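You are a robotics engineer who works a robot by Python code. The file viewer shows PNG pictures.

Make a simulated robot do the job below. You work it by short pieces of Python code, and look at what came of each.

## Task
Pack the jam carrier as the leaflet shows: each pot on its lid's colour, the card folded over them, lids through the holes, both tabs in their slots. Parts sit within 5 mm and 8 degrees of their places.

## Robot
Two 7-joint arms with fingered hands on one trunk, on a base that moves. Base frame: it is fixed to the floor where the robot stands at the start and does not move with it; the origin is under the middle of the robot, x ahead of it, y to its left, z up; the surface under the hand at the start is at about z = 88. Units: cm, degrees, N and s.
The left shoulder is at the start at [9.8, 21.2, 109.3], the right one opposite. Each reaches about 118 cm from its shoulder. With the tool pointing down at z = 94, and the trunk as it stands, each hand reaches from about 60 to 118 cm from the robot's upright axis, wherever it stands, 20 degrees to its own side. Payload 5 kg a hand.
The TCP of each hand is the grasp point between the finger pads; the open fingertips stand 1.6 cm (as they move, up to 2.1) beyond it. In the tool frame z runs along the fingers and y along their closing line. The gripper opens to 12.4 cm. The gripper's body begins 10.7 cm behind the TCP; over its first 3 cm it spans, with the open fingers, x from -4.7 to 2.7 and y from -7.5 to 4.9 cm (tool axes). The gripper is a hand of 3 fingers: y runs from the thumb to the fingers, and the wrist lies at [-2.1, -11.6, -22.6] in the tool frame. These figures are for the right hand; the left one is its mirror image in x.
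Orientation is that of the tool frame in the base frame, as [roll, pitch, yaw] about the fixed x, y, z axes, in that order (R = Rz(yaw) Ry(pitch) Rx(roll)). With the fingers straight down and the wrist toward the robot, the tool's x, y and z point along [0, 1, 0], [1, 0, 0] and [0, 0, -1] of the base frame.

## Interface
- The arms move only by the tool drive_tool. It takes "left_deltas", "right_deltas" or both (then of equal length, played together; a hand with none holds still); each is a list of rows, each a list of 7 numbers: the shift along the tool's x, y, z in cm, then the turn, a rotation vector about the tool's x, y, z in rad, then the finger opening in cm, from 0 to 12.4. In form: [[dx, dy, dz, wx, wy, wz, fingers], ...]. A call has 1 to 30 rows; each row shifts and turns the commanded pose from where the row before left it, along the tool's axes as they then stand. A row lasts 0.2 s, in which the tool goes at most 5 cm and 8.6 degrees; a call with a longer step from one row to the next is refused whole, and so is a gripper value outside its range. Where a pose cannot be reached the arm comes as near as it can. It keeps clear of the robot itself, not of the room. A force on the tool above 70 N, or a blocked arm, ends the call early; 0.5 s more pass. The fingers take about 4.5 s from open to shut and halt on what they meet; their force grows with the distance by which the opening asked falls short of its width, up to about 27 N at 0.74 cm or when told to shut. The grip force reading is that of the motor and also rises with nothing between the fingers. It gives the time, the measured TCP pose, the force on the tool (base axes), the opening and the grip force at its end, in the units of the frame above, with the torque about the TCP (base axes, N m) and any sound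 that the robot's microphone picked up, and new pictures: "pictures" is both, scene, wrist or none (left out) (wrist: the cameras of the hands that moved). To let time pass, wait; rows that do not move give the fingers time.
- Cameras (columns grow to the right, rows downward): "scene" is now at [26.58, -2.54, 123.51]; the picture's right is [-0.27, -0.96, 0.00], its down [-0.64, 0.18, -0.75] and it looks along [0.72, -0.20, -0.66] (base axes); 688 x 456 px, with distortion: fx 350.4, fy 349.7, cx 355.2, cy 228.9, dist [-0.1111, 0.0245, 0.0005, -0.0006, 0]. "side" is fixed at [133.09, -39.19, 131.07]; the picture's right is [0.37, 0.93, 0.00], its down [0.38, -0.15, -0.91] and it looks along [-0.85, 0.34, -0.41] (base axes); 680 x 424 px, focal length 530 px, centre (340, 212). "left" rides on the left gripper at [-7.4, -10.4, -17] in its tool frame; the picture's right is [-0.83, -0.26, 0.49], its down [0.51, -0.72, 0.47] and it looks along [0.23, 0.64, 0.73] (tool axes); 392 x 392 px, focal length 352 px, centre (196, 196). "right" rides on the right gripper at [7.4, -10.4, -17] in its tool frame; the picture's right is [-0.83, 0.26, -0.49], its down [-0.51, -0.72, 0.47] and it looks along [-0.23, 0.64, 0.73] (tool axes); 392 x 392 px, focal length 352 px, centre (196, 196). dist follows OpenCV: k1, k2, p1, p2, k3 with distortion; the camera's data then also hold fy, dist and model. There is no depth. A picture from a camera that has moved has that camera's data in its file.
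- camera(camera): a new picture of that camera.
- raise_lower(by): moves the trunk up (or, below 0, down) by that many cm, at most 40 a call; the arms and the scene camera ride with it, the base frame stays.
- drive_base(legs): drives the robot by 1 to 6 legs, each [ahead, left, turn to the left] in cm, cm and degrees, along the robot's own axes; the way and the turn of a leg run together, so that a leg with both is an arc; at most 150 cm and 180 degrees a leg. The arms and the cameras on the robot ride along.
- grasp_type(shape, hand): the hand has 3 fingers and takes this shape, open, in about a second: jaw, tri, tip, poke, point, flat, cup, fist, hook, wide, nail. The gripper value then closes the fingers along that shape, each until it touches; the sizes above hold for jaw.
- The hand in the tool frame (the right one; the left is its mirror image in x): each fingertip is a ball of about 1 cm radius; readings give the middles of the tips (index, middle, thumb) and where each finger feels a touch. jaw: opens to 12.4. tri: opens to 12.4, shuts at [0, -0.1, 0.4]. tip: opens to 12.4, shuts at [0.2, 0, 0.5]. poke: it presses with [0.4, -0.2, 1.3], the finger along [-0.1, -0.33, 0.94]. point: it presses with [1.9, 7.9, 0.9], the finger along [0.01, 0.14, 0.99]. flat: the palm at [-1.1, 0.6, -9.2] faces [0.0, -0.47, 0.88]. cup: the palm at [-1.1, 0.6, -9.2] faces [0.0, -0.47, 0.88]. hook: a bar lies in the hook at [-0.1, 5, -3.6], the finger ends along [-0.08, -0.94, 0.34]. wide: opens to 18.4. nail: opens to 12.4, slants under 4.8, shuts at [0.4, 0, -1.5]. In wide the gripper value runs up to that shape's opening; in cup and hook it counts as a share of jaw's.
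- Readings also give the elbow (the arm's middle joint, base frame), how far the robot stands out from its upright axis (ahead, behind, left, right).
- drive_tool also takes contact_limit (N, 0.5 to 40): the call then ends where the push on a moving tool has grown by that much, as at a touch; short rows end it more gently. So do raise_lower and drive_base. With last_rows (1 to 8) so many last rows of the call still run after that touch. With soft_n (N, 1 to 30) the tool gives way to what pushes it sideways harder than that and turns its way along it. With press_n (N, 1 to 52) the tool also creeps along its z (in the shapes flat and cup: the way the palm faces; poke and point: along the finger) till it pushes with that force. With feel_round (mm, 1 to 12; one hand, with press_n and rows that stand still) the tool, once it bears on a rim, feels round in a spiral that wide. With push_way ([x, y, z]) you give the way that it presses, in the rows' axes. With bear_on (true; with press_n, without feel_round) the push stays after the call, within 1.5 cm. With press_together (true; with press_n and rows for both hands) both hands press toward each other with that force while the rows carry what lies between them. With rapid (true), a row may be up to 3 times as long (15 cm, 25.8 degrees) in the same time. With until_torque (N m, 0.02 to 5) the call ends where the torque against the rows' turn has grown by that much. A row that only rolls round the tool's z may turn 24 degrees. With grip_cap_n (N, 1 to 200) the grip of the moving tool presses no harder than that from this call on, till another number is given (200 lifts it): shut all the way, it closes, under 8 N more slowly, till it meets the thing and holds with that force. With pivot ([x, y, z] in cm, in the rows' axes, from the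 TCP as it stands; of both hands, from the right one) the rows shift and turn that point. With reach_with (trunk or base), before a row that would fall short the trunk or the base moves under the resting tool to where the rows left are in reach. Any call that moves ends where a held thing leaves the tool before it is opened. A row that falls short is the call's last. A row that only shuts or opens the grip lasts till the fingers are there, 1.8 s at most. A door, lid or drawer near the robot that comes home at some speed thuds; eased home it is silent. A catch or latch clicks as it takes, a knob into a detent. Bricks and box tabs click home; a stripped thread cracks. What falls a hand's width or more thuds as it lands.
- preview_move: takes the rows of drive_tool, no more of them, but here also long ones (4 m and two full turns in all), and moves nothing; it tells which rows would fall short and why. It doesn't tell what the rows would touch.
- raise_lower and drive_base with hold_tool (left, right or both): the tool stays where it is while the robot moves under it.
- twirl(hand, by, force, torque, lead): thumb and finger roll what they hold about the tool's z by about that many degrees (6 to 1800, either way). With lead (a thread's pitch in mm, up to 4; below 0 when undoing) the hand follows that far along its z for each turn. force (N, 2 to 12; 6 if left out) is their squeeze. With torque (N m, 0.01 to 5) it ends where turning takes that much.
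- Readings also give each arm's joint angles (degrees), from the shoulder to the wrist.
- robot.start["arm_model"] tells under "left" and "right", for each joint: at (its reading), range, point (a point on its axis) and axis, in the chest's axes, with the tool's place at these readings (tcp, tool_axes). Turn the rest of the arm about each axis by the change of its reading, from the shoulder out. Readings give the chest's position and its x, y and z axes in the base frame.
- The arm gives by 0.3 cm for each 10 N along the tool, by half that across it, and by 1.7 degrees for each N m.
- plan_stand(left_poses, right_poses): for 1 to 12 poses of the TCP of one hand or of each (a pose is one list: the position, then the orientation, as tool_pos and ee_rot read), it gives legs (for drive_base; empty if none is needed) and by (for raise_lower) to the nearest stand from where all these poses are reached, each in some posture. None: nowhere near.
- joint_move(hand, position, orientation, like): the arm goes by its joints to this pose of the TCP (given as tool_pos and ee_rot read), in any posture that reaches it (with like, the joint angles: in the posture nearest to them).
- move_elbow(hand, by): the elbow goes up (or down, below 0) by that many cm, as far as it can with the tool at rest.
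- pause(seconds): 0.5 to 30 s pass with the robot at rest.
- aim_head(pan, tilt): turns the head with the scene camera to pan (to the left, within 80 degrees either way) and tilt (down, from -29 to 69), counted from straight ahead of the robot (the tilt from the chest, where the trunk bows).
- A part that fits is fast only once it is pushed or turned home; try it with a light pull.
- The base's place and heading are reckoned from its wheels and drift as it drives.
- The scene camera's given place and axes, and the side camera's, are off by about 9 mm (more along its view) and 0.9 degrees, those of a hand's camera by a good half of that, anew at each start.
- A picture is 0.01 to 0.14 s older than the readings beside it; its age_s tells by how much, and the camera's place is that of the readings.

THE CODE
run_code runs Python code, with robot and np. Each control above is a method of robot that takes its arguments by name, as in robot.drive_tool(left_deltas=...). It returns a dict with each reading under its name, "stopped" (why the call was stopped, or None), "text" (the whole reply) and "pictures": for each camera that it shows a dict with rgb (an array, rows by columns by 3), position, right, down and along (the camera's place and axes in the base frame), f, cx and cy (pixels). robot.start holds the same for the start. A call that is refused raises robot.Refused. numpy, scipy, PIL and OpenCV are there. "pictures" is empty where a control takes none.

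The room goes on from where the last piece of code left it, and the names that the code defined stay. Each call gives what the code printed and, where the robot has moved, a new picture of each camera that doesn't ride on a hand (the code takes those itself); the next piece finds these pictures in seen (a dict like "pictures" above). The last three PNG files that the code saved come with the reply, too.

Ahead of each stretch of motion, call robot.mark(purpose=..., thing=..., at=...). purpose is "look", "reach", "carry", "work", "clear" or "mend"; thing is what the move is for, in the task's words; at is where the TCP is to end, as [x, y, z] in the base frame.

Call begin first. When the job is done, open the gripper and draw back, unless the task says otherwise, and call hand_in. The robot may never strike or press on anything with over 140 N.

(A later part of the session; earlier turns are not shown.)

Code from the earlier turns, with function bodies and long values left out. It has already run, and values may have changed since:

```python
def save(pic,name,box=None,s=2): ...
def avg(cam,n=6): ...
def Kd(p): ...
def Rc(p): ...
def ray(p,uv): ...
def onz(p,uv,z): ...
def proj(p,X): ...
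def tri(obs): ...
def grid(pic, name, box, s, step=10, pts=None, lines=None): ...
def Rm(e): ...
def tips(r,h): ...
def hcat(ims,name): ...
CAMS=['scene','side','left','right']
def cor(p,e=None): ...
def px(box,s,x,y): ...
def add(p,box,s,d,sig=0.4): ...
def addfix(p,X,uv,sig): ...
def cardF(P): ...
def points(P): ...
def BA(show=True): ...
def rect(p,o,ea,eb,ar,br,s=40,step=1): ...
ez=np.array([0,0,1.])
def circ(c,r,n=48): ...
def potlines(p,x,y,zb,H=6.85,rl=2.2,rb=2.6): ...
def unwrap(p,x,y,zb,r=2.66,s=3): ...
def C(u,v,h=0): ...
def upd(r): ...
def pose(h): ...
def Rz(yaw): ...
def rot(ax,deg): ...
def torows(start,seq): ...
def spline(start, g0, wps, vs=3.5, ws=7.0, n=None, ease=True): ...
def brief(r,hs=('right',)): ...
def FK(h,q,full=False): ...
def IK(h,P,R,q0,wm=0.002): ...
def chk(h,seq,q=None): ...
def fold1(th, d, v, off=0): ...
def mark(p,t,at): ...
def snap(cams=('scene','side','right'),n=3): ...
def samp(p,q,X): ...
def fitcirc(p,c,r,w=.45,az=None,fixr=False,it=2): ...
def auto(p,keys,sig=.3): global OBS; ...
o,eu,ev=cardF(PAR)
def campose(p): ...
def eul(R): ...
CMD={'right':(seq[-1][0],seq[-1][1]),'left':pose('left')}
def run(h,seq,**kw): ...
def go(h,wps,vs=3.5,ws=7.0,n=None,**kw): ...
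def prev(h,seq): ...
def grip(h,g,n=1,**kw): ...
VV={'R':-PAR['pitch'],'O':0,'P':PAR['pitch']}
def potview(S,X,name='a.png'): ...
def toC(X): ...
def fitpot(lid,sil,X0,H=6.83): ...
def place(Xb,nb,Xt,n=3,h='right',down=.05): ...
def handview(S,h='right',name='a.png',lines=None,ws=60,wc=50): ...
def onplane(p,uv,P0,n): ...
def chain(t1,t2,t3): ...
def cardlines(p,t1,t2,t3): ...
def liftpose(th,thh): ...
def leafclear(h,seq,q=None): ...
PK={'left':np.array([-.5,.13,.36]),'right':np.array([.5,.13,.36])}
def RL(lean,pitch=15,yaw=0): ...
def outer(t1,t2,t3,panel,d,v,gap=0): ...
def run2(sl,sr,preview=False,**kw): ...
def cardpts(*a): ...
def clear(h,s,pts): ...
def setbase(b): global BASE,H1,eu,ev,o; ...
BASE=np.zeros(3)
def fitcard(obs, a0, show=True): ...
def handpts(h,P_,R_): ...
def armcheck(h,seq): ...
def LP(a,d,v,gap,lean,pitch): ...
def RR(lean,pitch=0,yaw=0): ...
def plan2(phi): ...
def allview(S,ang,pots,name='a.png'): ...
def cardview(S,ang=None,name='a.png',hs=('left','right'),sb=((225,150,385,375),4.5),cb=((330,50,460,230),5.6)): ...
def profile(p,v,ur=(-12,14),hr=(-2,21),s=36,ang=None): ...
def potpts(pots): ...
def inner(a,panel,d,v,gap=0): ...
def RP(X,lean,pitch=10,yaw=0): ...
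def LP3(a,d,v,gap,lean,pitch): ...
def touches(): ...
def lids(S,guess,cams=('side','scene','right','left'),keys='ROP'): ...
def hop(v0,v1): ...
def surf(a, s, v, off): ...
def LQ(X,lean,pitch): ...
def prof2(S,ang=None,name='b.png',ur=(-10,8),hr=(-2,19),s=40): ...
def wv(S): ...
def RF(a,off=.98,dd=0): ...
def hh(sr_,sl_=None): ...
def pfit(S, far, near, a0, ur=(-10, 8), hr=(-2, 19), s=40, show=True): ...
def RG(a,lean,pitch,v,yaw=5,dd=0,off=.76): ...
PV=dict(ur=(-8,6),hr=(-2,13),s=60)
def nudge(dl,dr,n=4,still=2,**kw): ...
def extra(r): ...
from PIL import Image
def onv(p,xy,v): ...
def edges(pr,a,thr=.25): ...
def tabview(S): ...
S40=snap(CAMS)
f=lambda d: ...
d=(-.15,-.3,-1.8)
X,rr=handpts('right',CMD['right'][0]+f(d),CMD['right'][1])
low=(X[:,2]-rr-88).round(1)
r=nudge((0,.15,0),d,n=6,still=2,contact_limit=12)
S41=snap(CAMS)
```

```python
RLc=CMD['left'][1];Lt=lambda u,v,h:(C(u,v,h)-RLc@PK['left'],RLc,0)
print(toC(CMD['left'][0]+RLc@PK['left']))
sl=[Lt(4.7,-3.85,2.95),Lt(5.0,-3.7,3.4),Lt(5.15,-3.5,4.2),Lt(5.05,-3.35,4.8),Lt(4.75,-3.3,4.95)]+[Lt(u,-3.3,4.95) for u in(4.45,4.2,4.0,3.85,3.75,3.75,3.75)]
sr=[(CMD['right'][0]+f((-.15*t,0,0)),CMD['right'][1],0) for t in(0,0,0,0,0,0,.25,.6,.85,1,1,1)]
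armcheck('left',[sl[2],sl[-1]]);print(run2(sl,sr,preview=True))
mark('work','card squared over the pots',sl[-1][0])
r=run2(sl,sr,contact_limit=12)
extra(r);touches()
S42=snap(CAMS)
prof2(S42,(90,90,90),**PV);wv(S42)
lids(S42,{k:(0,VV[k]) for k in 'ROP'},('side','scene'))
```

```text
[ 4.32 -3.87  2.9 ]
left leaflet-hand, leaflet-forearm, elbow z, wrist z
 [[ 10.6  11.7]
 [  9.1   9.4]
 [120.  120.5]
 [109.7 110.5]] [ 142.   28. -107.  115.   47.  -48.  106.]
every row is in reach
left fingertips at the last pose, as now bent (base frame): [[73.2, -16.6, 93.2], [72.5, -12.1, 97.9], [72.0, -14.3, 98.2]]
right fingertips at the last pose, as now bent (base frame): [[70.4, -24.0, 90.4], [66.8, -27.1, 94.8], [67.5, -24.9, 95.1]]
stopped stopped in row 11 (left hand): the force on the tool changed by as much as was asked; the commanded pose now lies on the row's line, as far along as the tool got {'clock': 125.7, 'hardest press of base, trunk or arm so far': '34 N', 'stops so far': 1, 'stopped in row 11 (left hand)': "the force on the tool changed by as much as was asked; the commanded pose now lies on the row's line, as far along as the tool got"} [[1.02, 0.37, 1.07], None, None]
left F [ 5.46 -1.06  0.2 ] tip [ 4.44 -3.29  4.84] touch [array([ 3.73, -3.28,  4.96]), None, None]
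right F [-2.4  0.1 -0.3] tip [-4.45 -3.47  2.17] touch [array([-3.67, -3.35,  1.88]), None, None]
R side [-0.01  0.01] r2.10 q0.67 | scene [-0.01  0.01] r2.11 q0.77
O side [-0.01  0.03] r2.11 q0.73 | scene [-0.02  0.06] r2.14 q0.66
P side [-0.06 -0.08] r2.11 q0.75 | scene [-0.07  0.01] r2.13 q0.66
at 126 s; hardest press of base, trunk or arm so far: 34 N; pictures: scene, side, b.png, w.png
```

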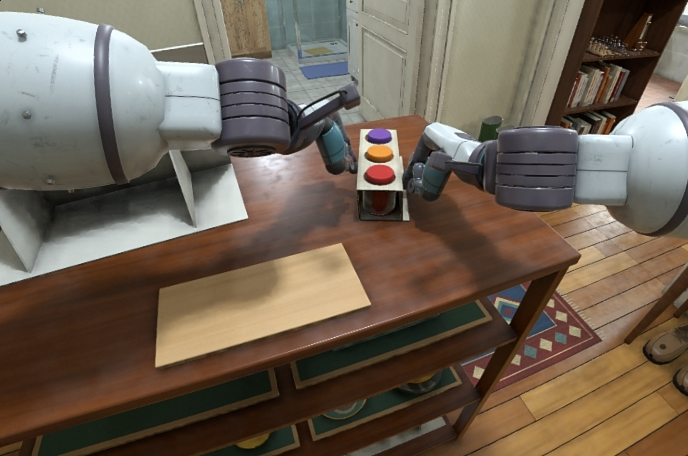

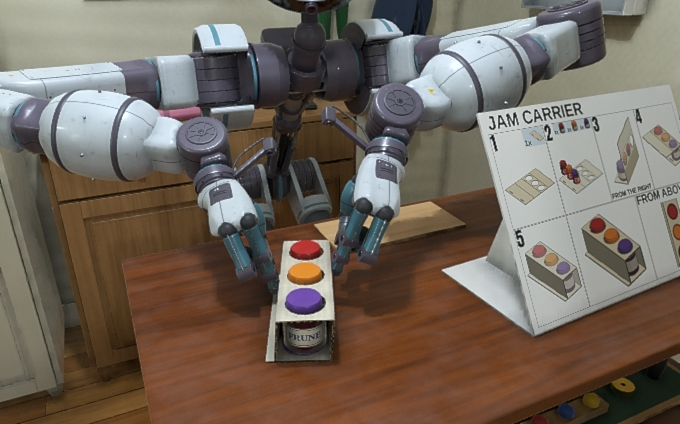

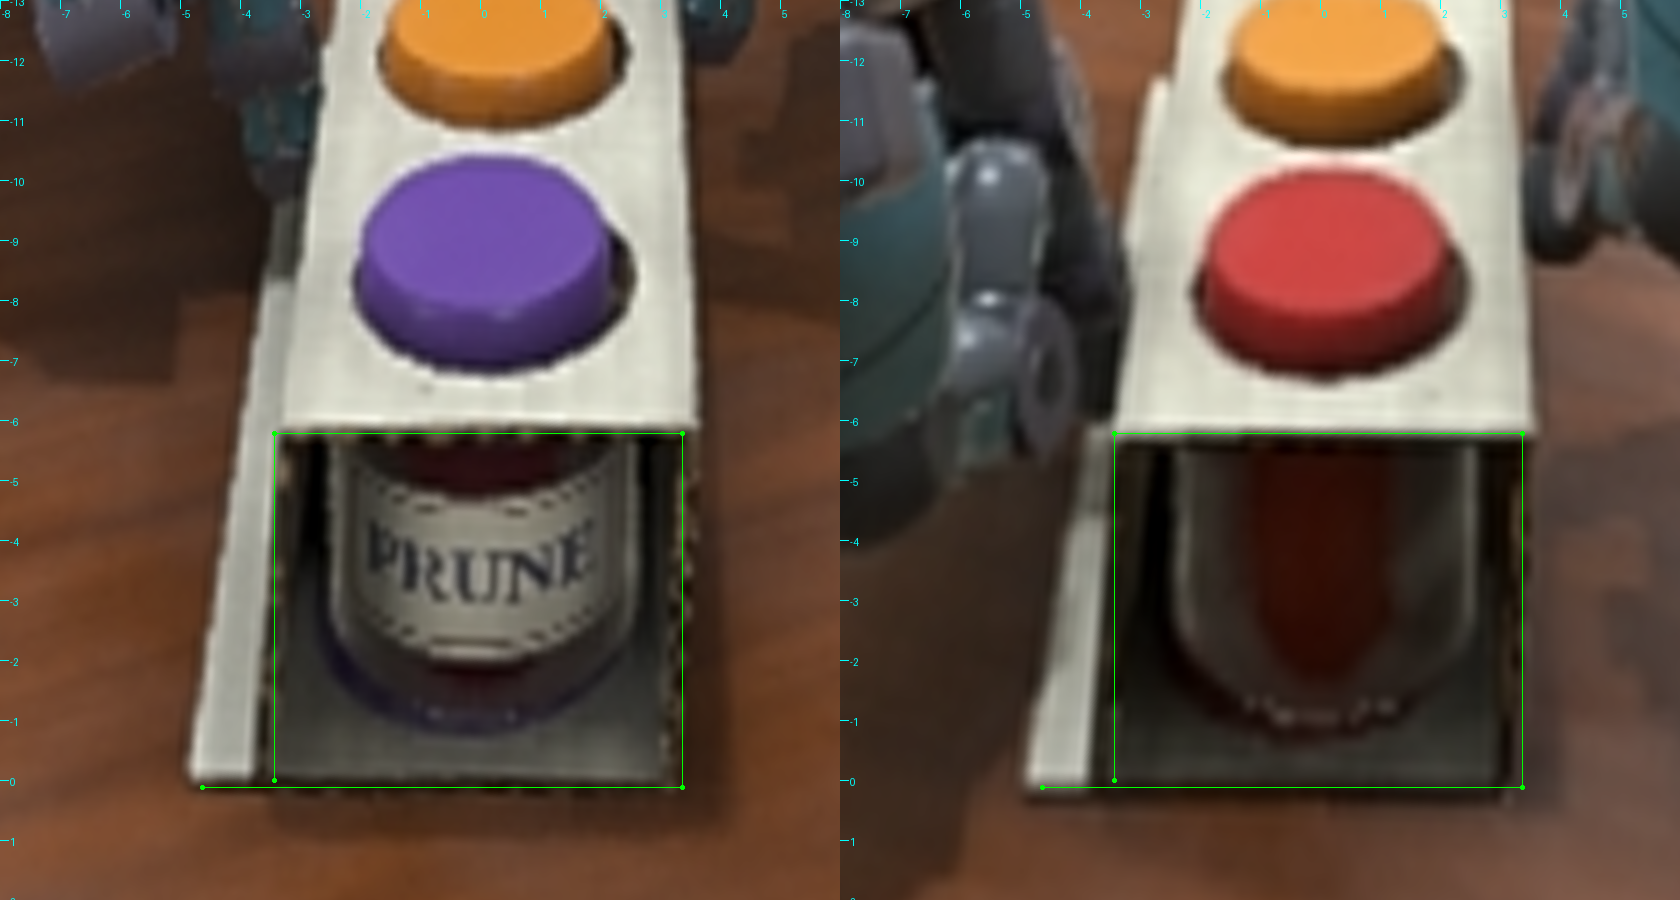

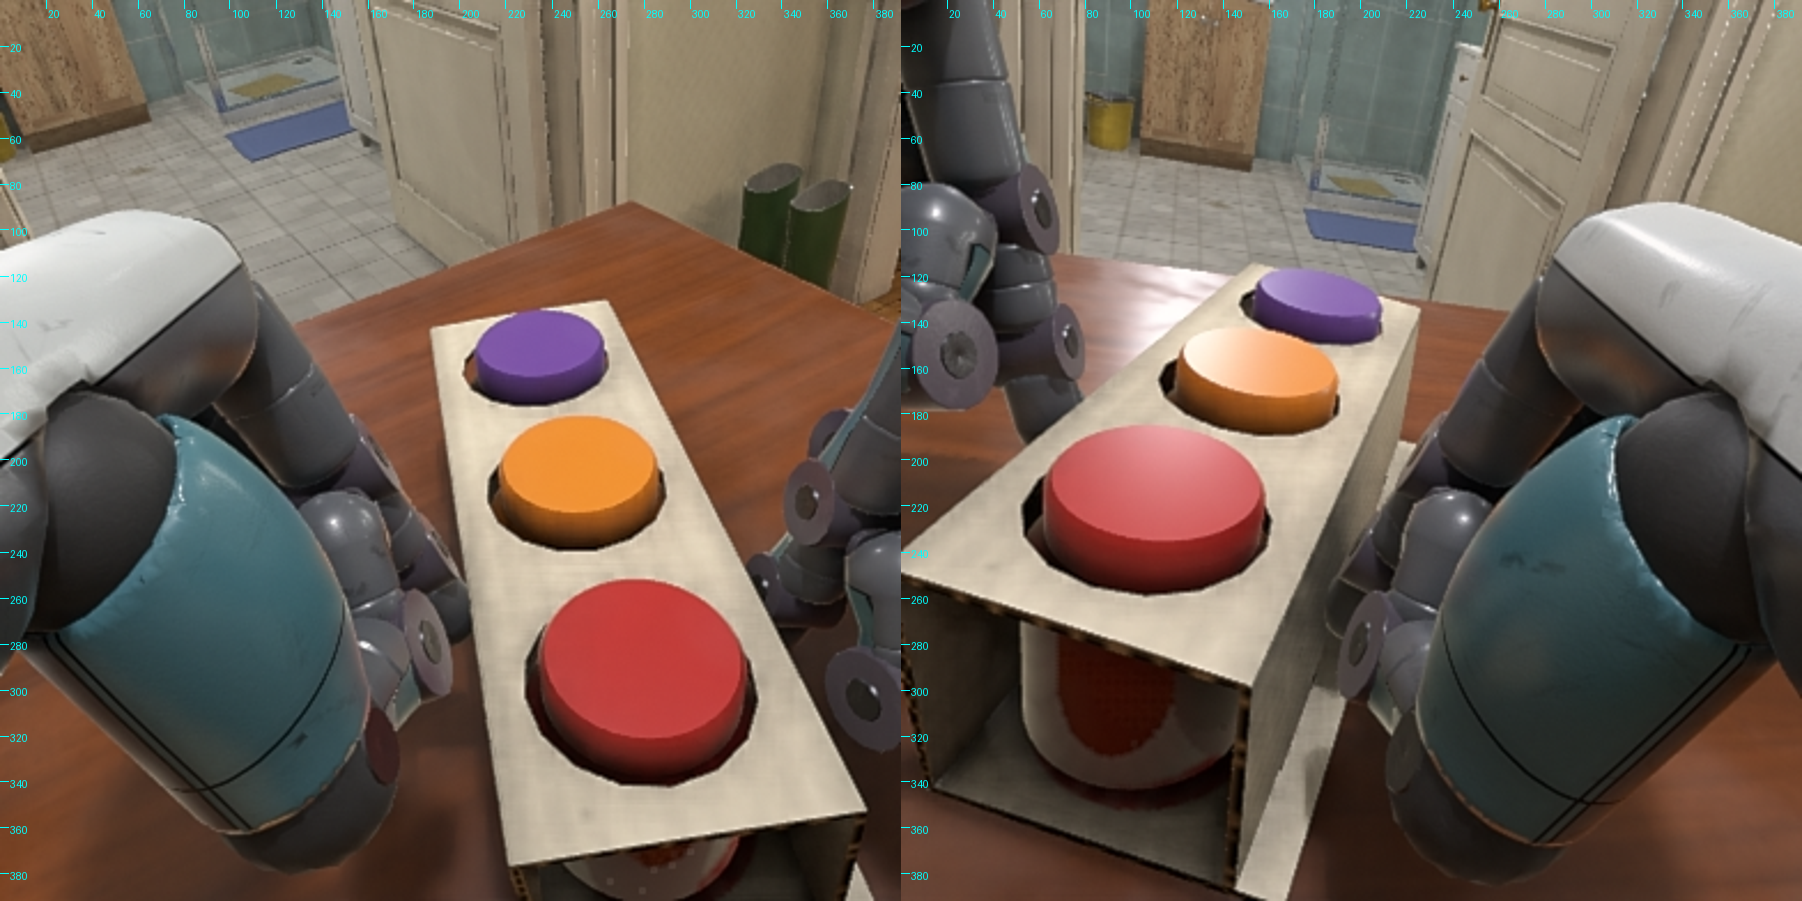

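```python
setbase(BASE+[-.24,0,.07])
mark('work','light pull on the tab flap',CMD['right'][0]+.6*ez)
r=nudge((0,0,0),(.2,0,.6),n=3,still=2,contact_limit=6)
extra(r);touches()
S43=snap(CAMS)
prof2(S43,(86.7,93.3,86.2),**PV);tabview(S43)
lids(S43,{k:(0.2,VV[k]) for k in 'ROP'},('side','scene'))
```

```text
stopped None {'clock': 127.1, 'hardest press of base, trunk or arm so far': '34 N', 'stops so far': 1} [[0.98, 0.53, 1.08], None, None]
left F [ 5.01  0.08 -0.02] tip [ 4.69 -3.3   4.97] touch [array([ 3.89, -3.18,  5.05]), None, None]
right F [-5.2   0.07 -0.02] tip [-4.09 -3.43  2.64] touch [array([-3.32, -3.1 ,  2.4 ]), None, None]
[(np.float64(3.563), np.float64(0.66)), (np.float64(4.517), np.float64(-1.0))]
R side [0.33 0.07] r2.10 q0.62 | scene [0.33 0.01] r2.10 q0.82
O side [0.27 0.11] r2.10 q0.74 | scene [0.27 0.09] r2.15 q0.64
P side [ 0.18 -0.03] r2.11 q0.73 | scene [0.15 0.  ] r2.14 q0.55
at 127 s; hardest press of base, trunk or arm so far: 34 N; pictures: scene, side, b.png, w.png
```

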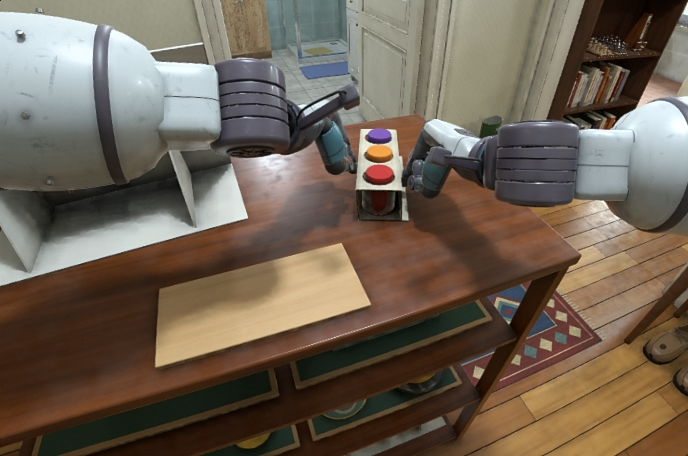

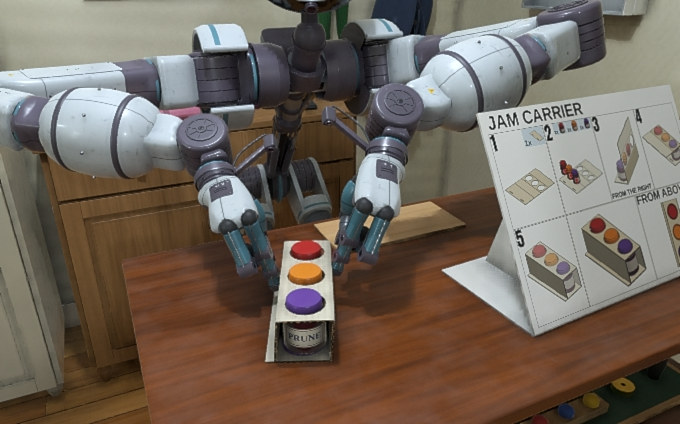

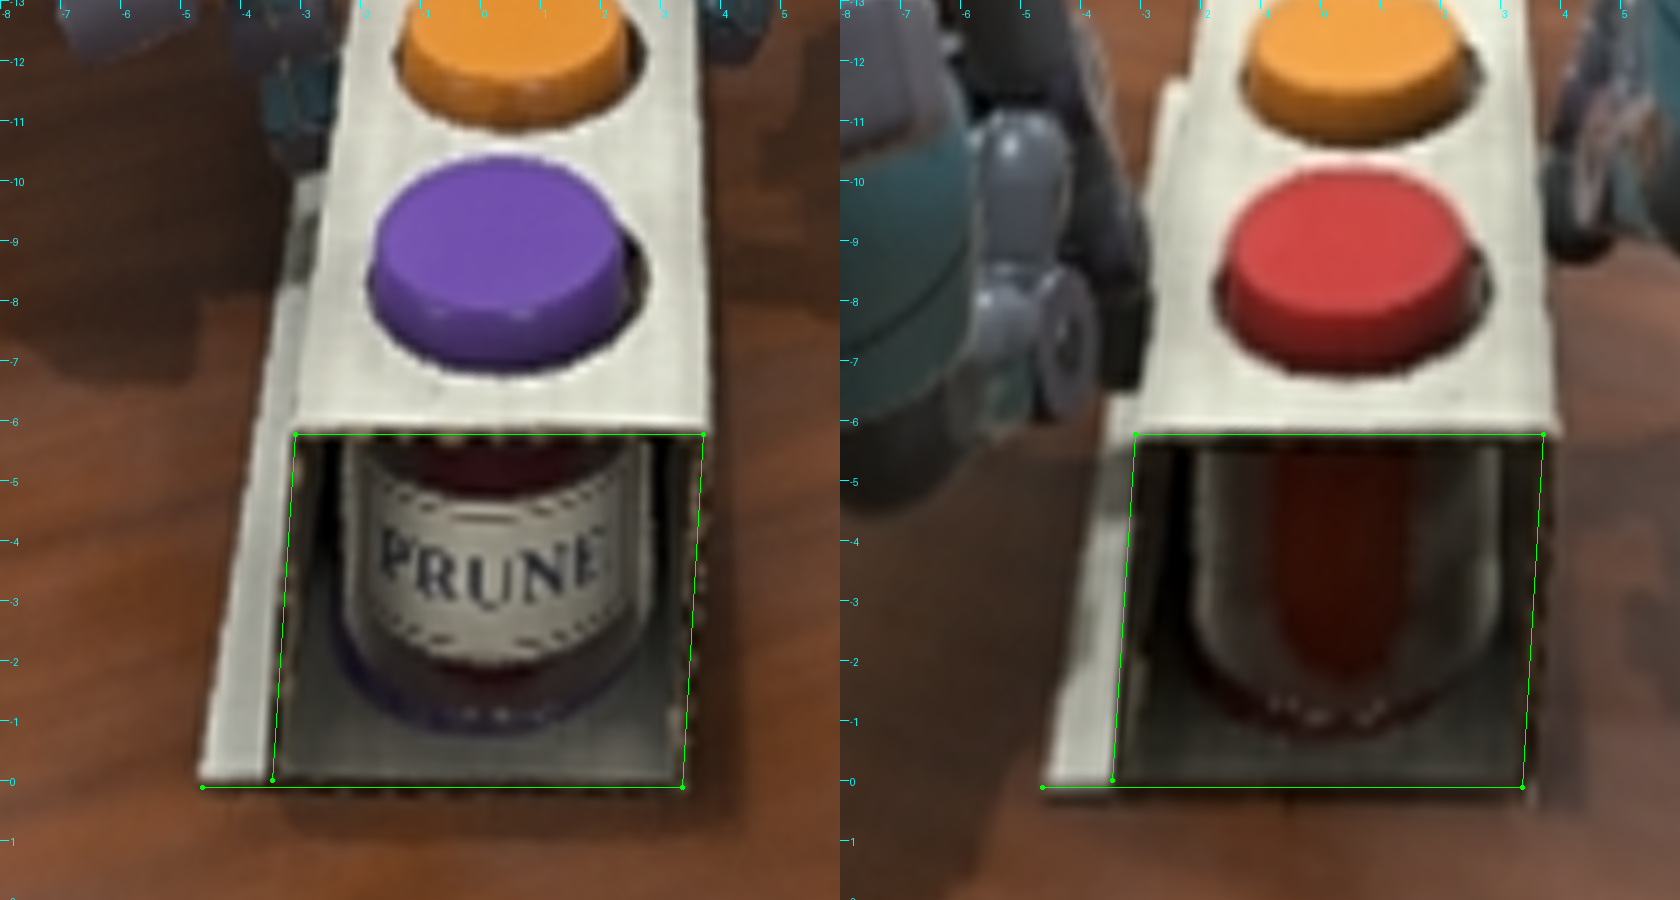

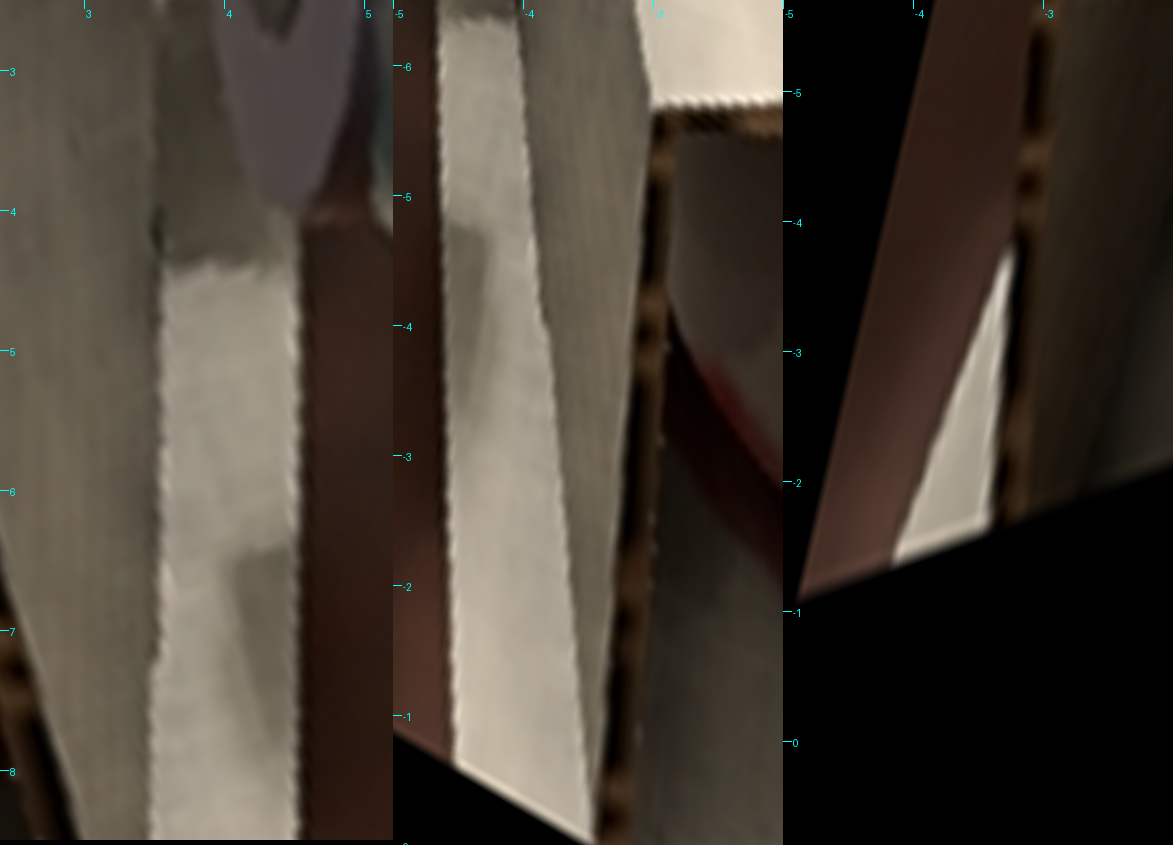

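```python
for h in('left','right'): print(h,toC(CMD[h][0]+CMD[h][1]@PK[h]))
RLc=CMD['left'][1];RRc=CMD['right'][1]
Lt=lambda u,v,h:(C(u,v,h)-RLc@PK['left'],RLc,0);Rt=lambda u,v,h:(C(u,v,h)-RRc@PK['right'],RRc,0)
sl0=[(CMD['left'][0]+f((d_,0,0)),RLc,0) for d_ in(.3,.9)];sr0=[(CMD['right'][0]+f((-d_,0,0)),RRc,0) for d_ in(.3,.9)]
sl=sl0+spline(sl0[-1][:2],0,[Lt(6.2,-3.6,6.2),LQ(C(7.2,-6,13),22,11),LQ(C(7.5,-10,20),18,10)],n=9)
sr=sr0+spline(sr0[-1][:2],0,[Rt(-6,-3.8,4),RP(C(-9,-6,12),20,15,3),RP(C(-12,-9,20),16,10,0)],n=9)
print(run2(sl,sr,preview=True));armcheck('left',sl);armcheck('right',sr)
print([hh(a,b) for a,b in zip(sr,sl)])
```

```text
left [ 4.62 -3.13  4.95]
right [-3.99 -3.61  2.78]
every row is in reach
left fingertips at the last pose, as now bent (base frame): [[67.8, -11.0, 108.4], [67.4, -7.3, 113.5], [66.8, -9.4, 113.5]]
right fingertips at the last pose, as now bent (base frame): [[62.7, -29.9, 108.3], [60.0, -32.5, 113.5], [60.8, -30.3, 113.5]]
left leaflet-hand, leaflet-forearm, elbow z, wrist z
 [[ 10.8  10.3   9.7   8.9   8.    7.3   6.8   7.    7.8   8.7   9.2]
 [  9.    8.7   8.5   8.4   8.7   9.5  10.8  12.5  14.5  16.1  16.9]
 [120.4 120.3 120.7 121.7 123.4 124.9 126.3 127.5 128.6 129.2 129.3]
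 [110.5 110.5 111.2 112.7 115.3 117.8 120.3 122.6 125.  126.5 127.3]] [155.  34. -99. 119.  72. -57.  89.]
right leaflet-hand, leaflet-forearm, elbow z, wrist z
 [[ 30.4  31.   31.4  31.9  32.2  32.6  33.3  33.8  34.3  34.7  34.9]
 [ 35.5  36.1  36.6  37.2  37.6  38.1  38.8  39.7  40.8  41.6  42.1]
 [110.8 110.7 110.7 111.  111.6 112.2 112.8 113.4 114.  114.4 114.6]
 [105.9 105.9 106.6 108.4 111.5 114.8 117.9 121.  124.1 126.2 127.2]] [ 152.   80.  -89.  136. -110.   79. -100.]
[np.float64(6.0), np.float64(7.0), np.float64(8.0), np.float64(9.0), np.float64(9.6), np.float64(10.0), np.float64(10.3), np.float64(10.4), np.float64(10.5), np.float64(10.5), np.float64(10.5)]
at 127 s; hardest press of base, trunk or arm so far: 34 N; pictures: scene, side
```

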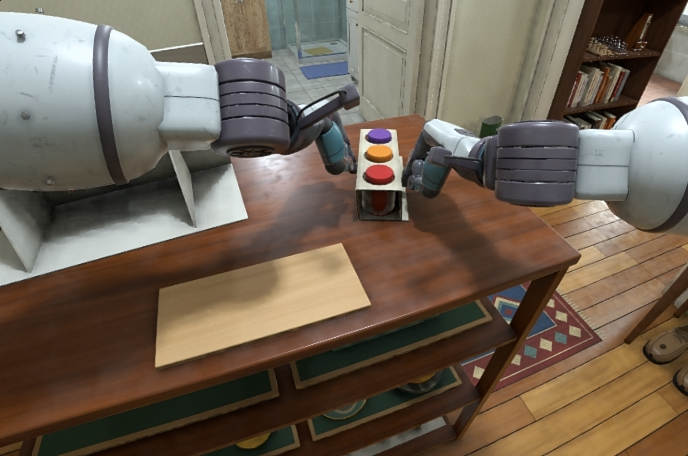

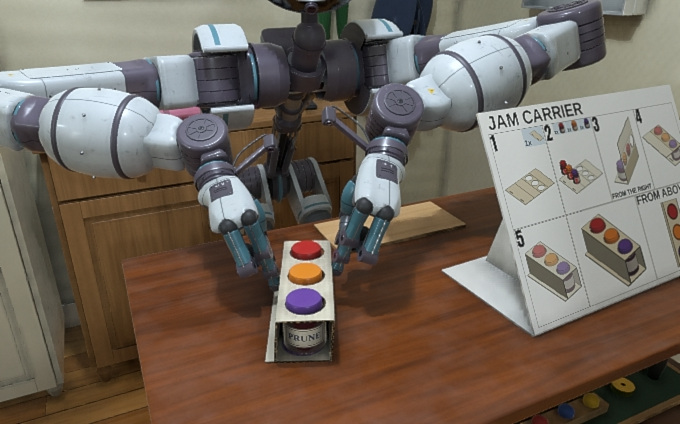

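```python
sl=sl0+spline(sl0[-1][:2],0,[Lt(6.2,-3.6,6.2),LQ(C(7,-6,12),23,12),LQ(C(7.2,-10,18),20,12)],n=9)
sr=sr0+spline(sr0[-1][:2],0,[Rt(-6,-3.8,4),RP(C(-9,-5.5,11),22,18,4),RP(C(-12,-7.5,18),20,15,3)],n=9)
t=run2(sl,sr,preview=True);print(t);assert t.startswith('every row')
mark('clear','jam carrier',sr[-1][0])
r=run2(sl,sr)
extra(r);brief(r,('left','right'))
S44=snap(CAMS)
prof2(S44,(86.7,93.3,86.2),**PV);wv(S44)
lids(S44,{k:(0.2,VV[k]) for k in 'ROP'},('side','scene'))
```

```text
every row is in reach
left fingertips at the last pose, as now bent (base frame): [[67.7, -11.3, 106.4], [67.1, -7.3, 111.3], [66.6, -9.5, 111.4]]
right fingertips at the last pose, as now bent (base frame): [[64.1, -30.4, 106.2], [61.0, -33.3, 111.1], [61.7, -31.0, 111.2]]
stopped None {'clock': 129.9, 'hardest press of base, trunk or arm so far': '34 N', 'stops so far': 1} None
stopped None clock 129.9
left
  tool_pos=[67.79, -10.79, 106.53]
  ee_rot=[169.3, 21.0, 74.4]
  force=[0.5, -0.3, 0.1]
  torque=[0.0, -0.01, -0.01]
  width=0.01
  grasp_force=0.0
  shape=poke
  fingertips=[[-0.6, 0.19, 0.36], [1.25, -0.36, -5.68], [-0.79, -0.4, -5.03]]
  joint angles=[150.4, 35.1, -97.2, 121.2, 65.6, -57.4, 93.4]
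  elbow=[47.28, 45.64, 126.28]
right
  tool_pos=[63.5, -30.72, 106.42]
  ee_rot=[163.7, -18.9, 77.6]
  force=[0.0, -0.1, 0.1]
  torque=[0.0, 0.0, 0.04]
  width=0.0
  grasp_force=0.1
  shape=poke
  fingertips=[[0.35, 0.1, 0.36], [-1.31, -0.41, -5.76], [0.98, -0.36, -5.04]]
  joint angles=[148.9, 84.0, -91.9, 137.8, -118.0, 69.5, -98.9]
  elbow=[17.53, -68.36, 112.92]
left joints allow a turn about the tool's z of [230.0, -120.0]
right joints allow a turn about the tool's z of [300.0, -50.0]
trunk travel left (down, up) [-28.4, 28.0]
robot x, y, heading [0.02, 0.09, 0.3]
chest position [8.08, -0.09, 110.58]
hardest press of base, trunk or arm so far 34 N
stops so far 1
R side [0.33 0.08] r2.10 q0.55 | scene [0.32 0.02] r2.11 q0.82
O side [0.27 0.11] r2.10 q0.75 | scene [0.26 0.08] r2.14 q0.67
P side [ 0.17 -0.03] r2.11 q0.73 | scene [0.15 0.03] r2.13 q0.63
at 130 s; hardest press of base, trunk or arm so far: 34 N; pictures: scene, side, b.png, w.png
```

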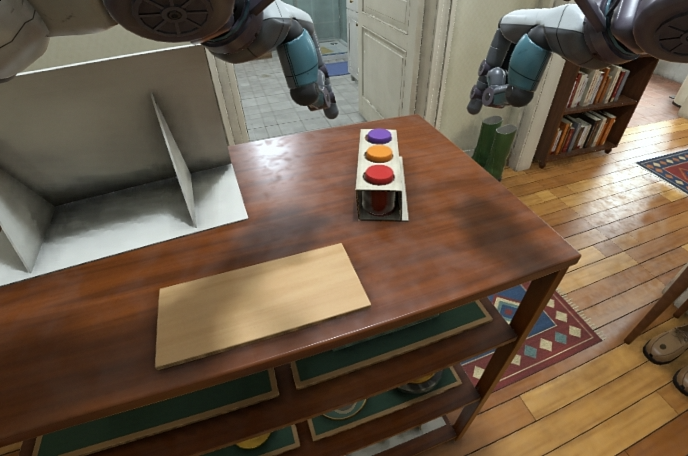

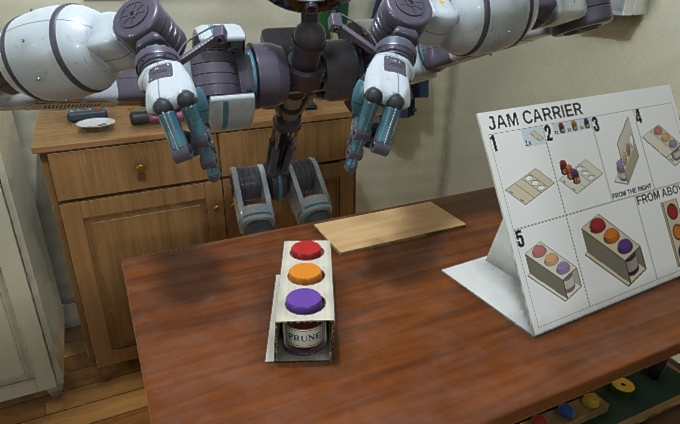

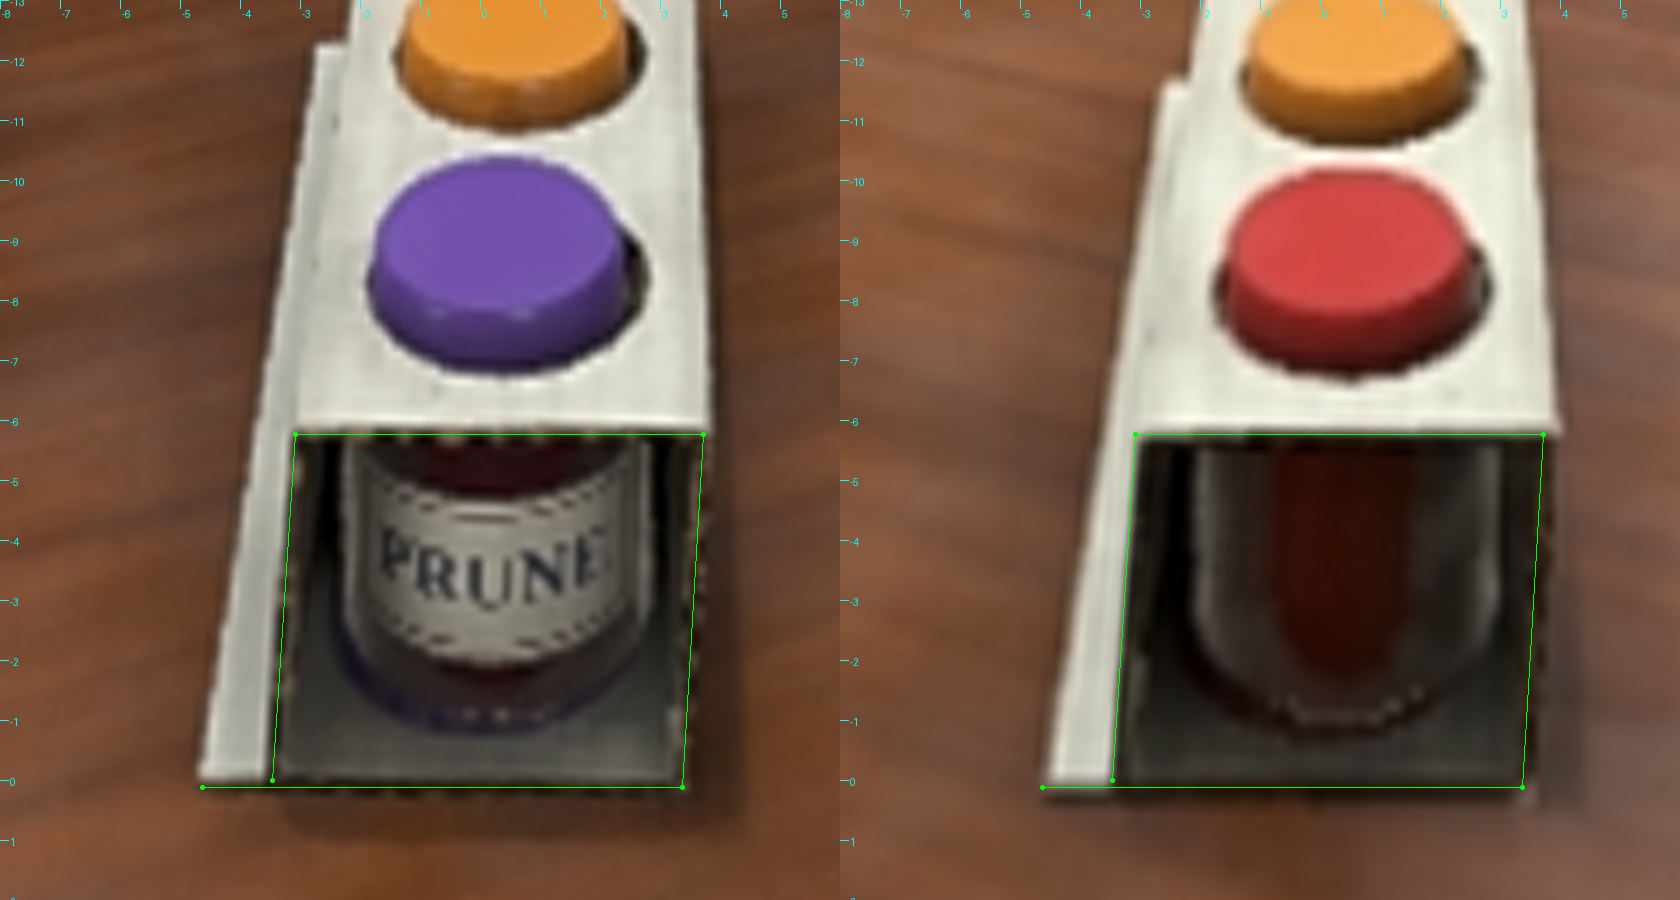

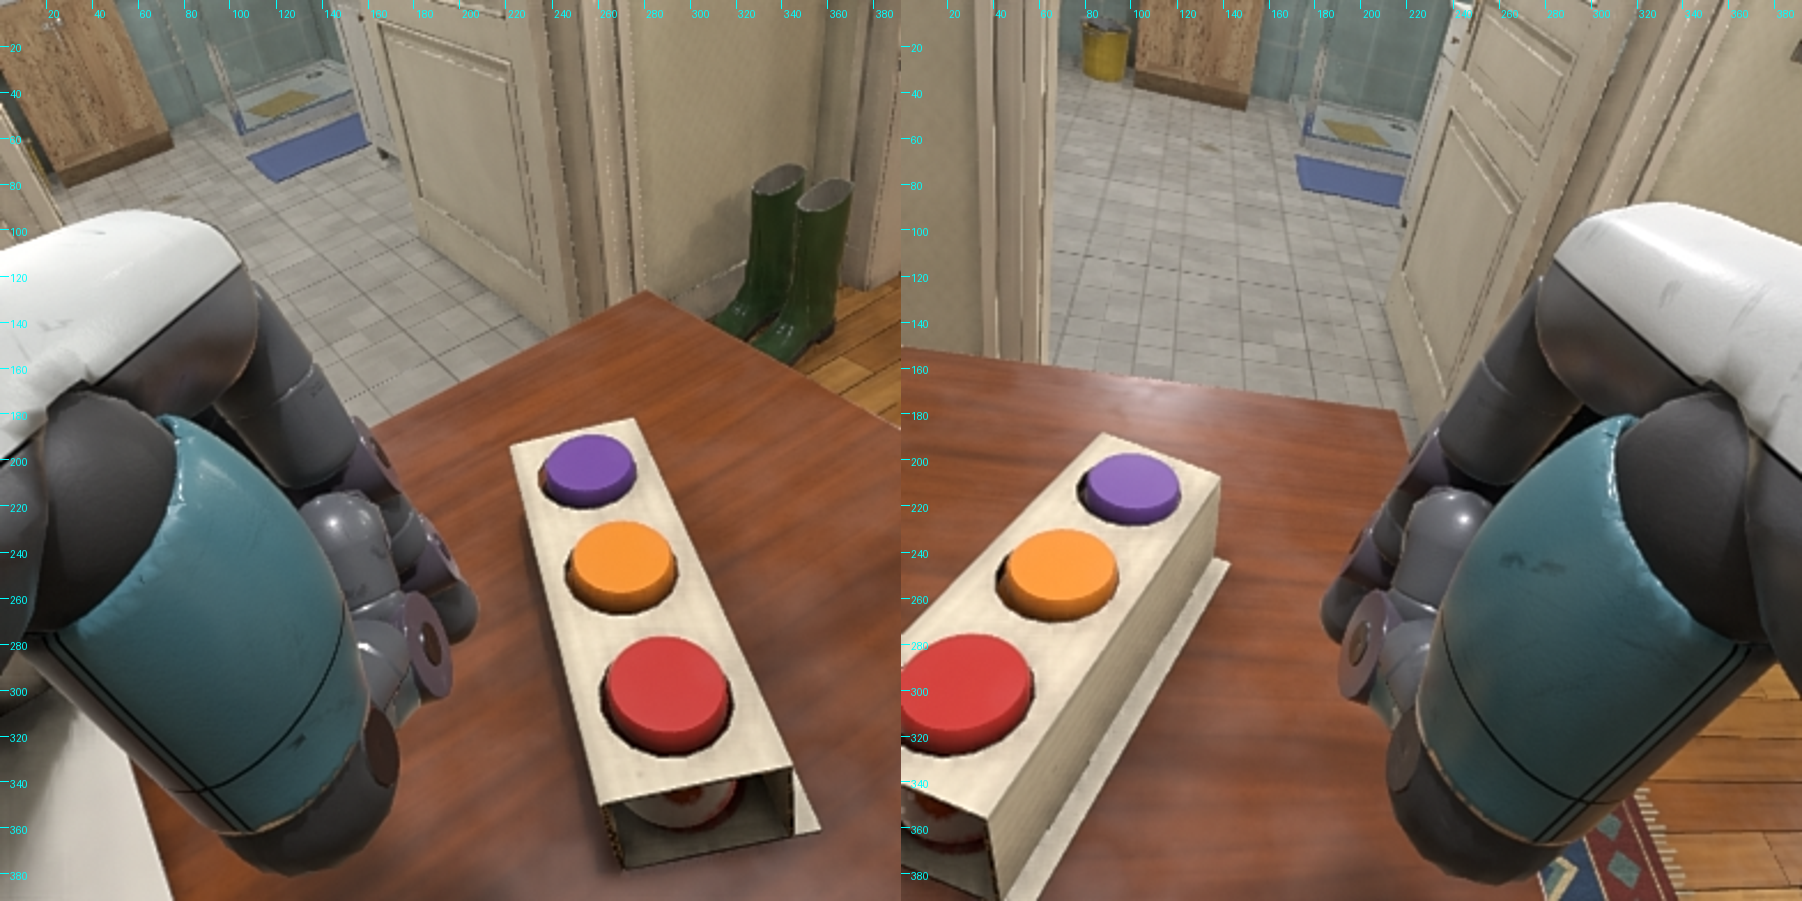

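```python
for h in('right','left'):
    mark('clear','jam carrier',CMD[h][0])
    r=upd(robot.grasp_type(shape='jaw',hand=h));extra(r)
print(r['left_width'],r['right_width'])
setbase(BASE+[.035,.04,-.48])
S45=snap(CAMS)
lids(S45,{k:(0.2,VV[k]) for k in 'ROP'},('side','scene'));print('card shift/turn from start',BASE)
P0=robot.start['pictures']
W=Image.new('RGB',(1376,880))
for i,S in enumerate((P0,S45)):
    W.paste(Image.fromarray(S['scene']['rgb']),(688*i,0));W.paste(Image.fromarray(S['side']['rgb']),(688*i,456))
W.save('a.png')
prof2(S45,(86.7,93.3,86.2),**PV)
hcat([grid(S45['side'],None,(470,80,680,340),3.6,0),grid(S45['side'],None,(240,225,370,375),6,0)],'w.png')
```

```text
stopped None {'clock': 130.8, 'hardest press of base, trunk or arm so far': '34 N', 'stops so far': 1} None
stopped None {'clock': 131.7, 'hardest press of base, trunk or arm so far': '34 N', 'stops so far': 1} None
11.49 11.94
R side [0.24 0.05] r2.10 q0.55 | scene [ 0.23 -0.03] r2.11 q0.78
O side [0.24 0.07] r2.10 q0.74 | scene [0.23 0.03] r2.13 q0.73
P side [ 0.19 -0.07] r2.11 q0.74 | scene [ 0.18 -0.04] r2.12 q0.60
card shift/turn from start [ 1.2  -0.05 -4.19]
at 132 s; hardest press of base, trunk or arm so far: 34 N; pictures: scene, side, a.png, b.png, w.png
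```

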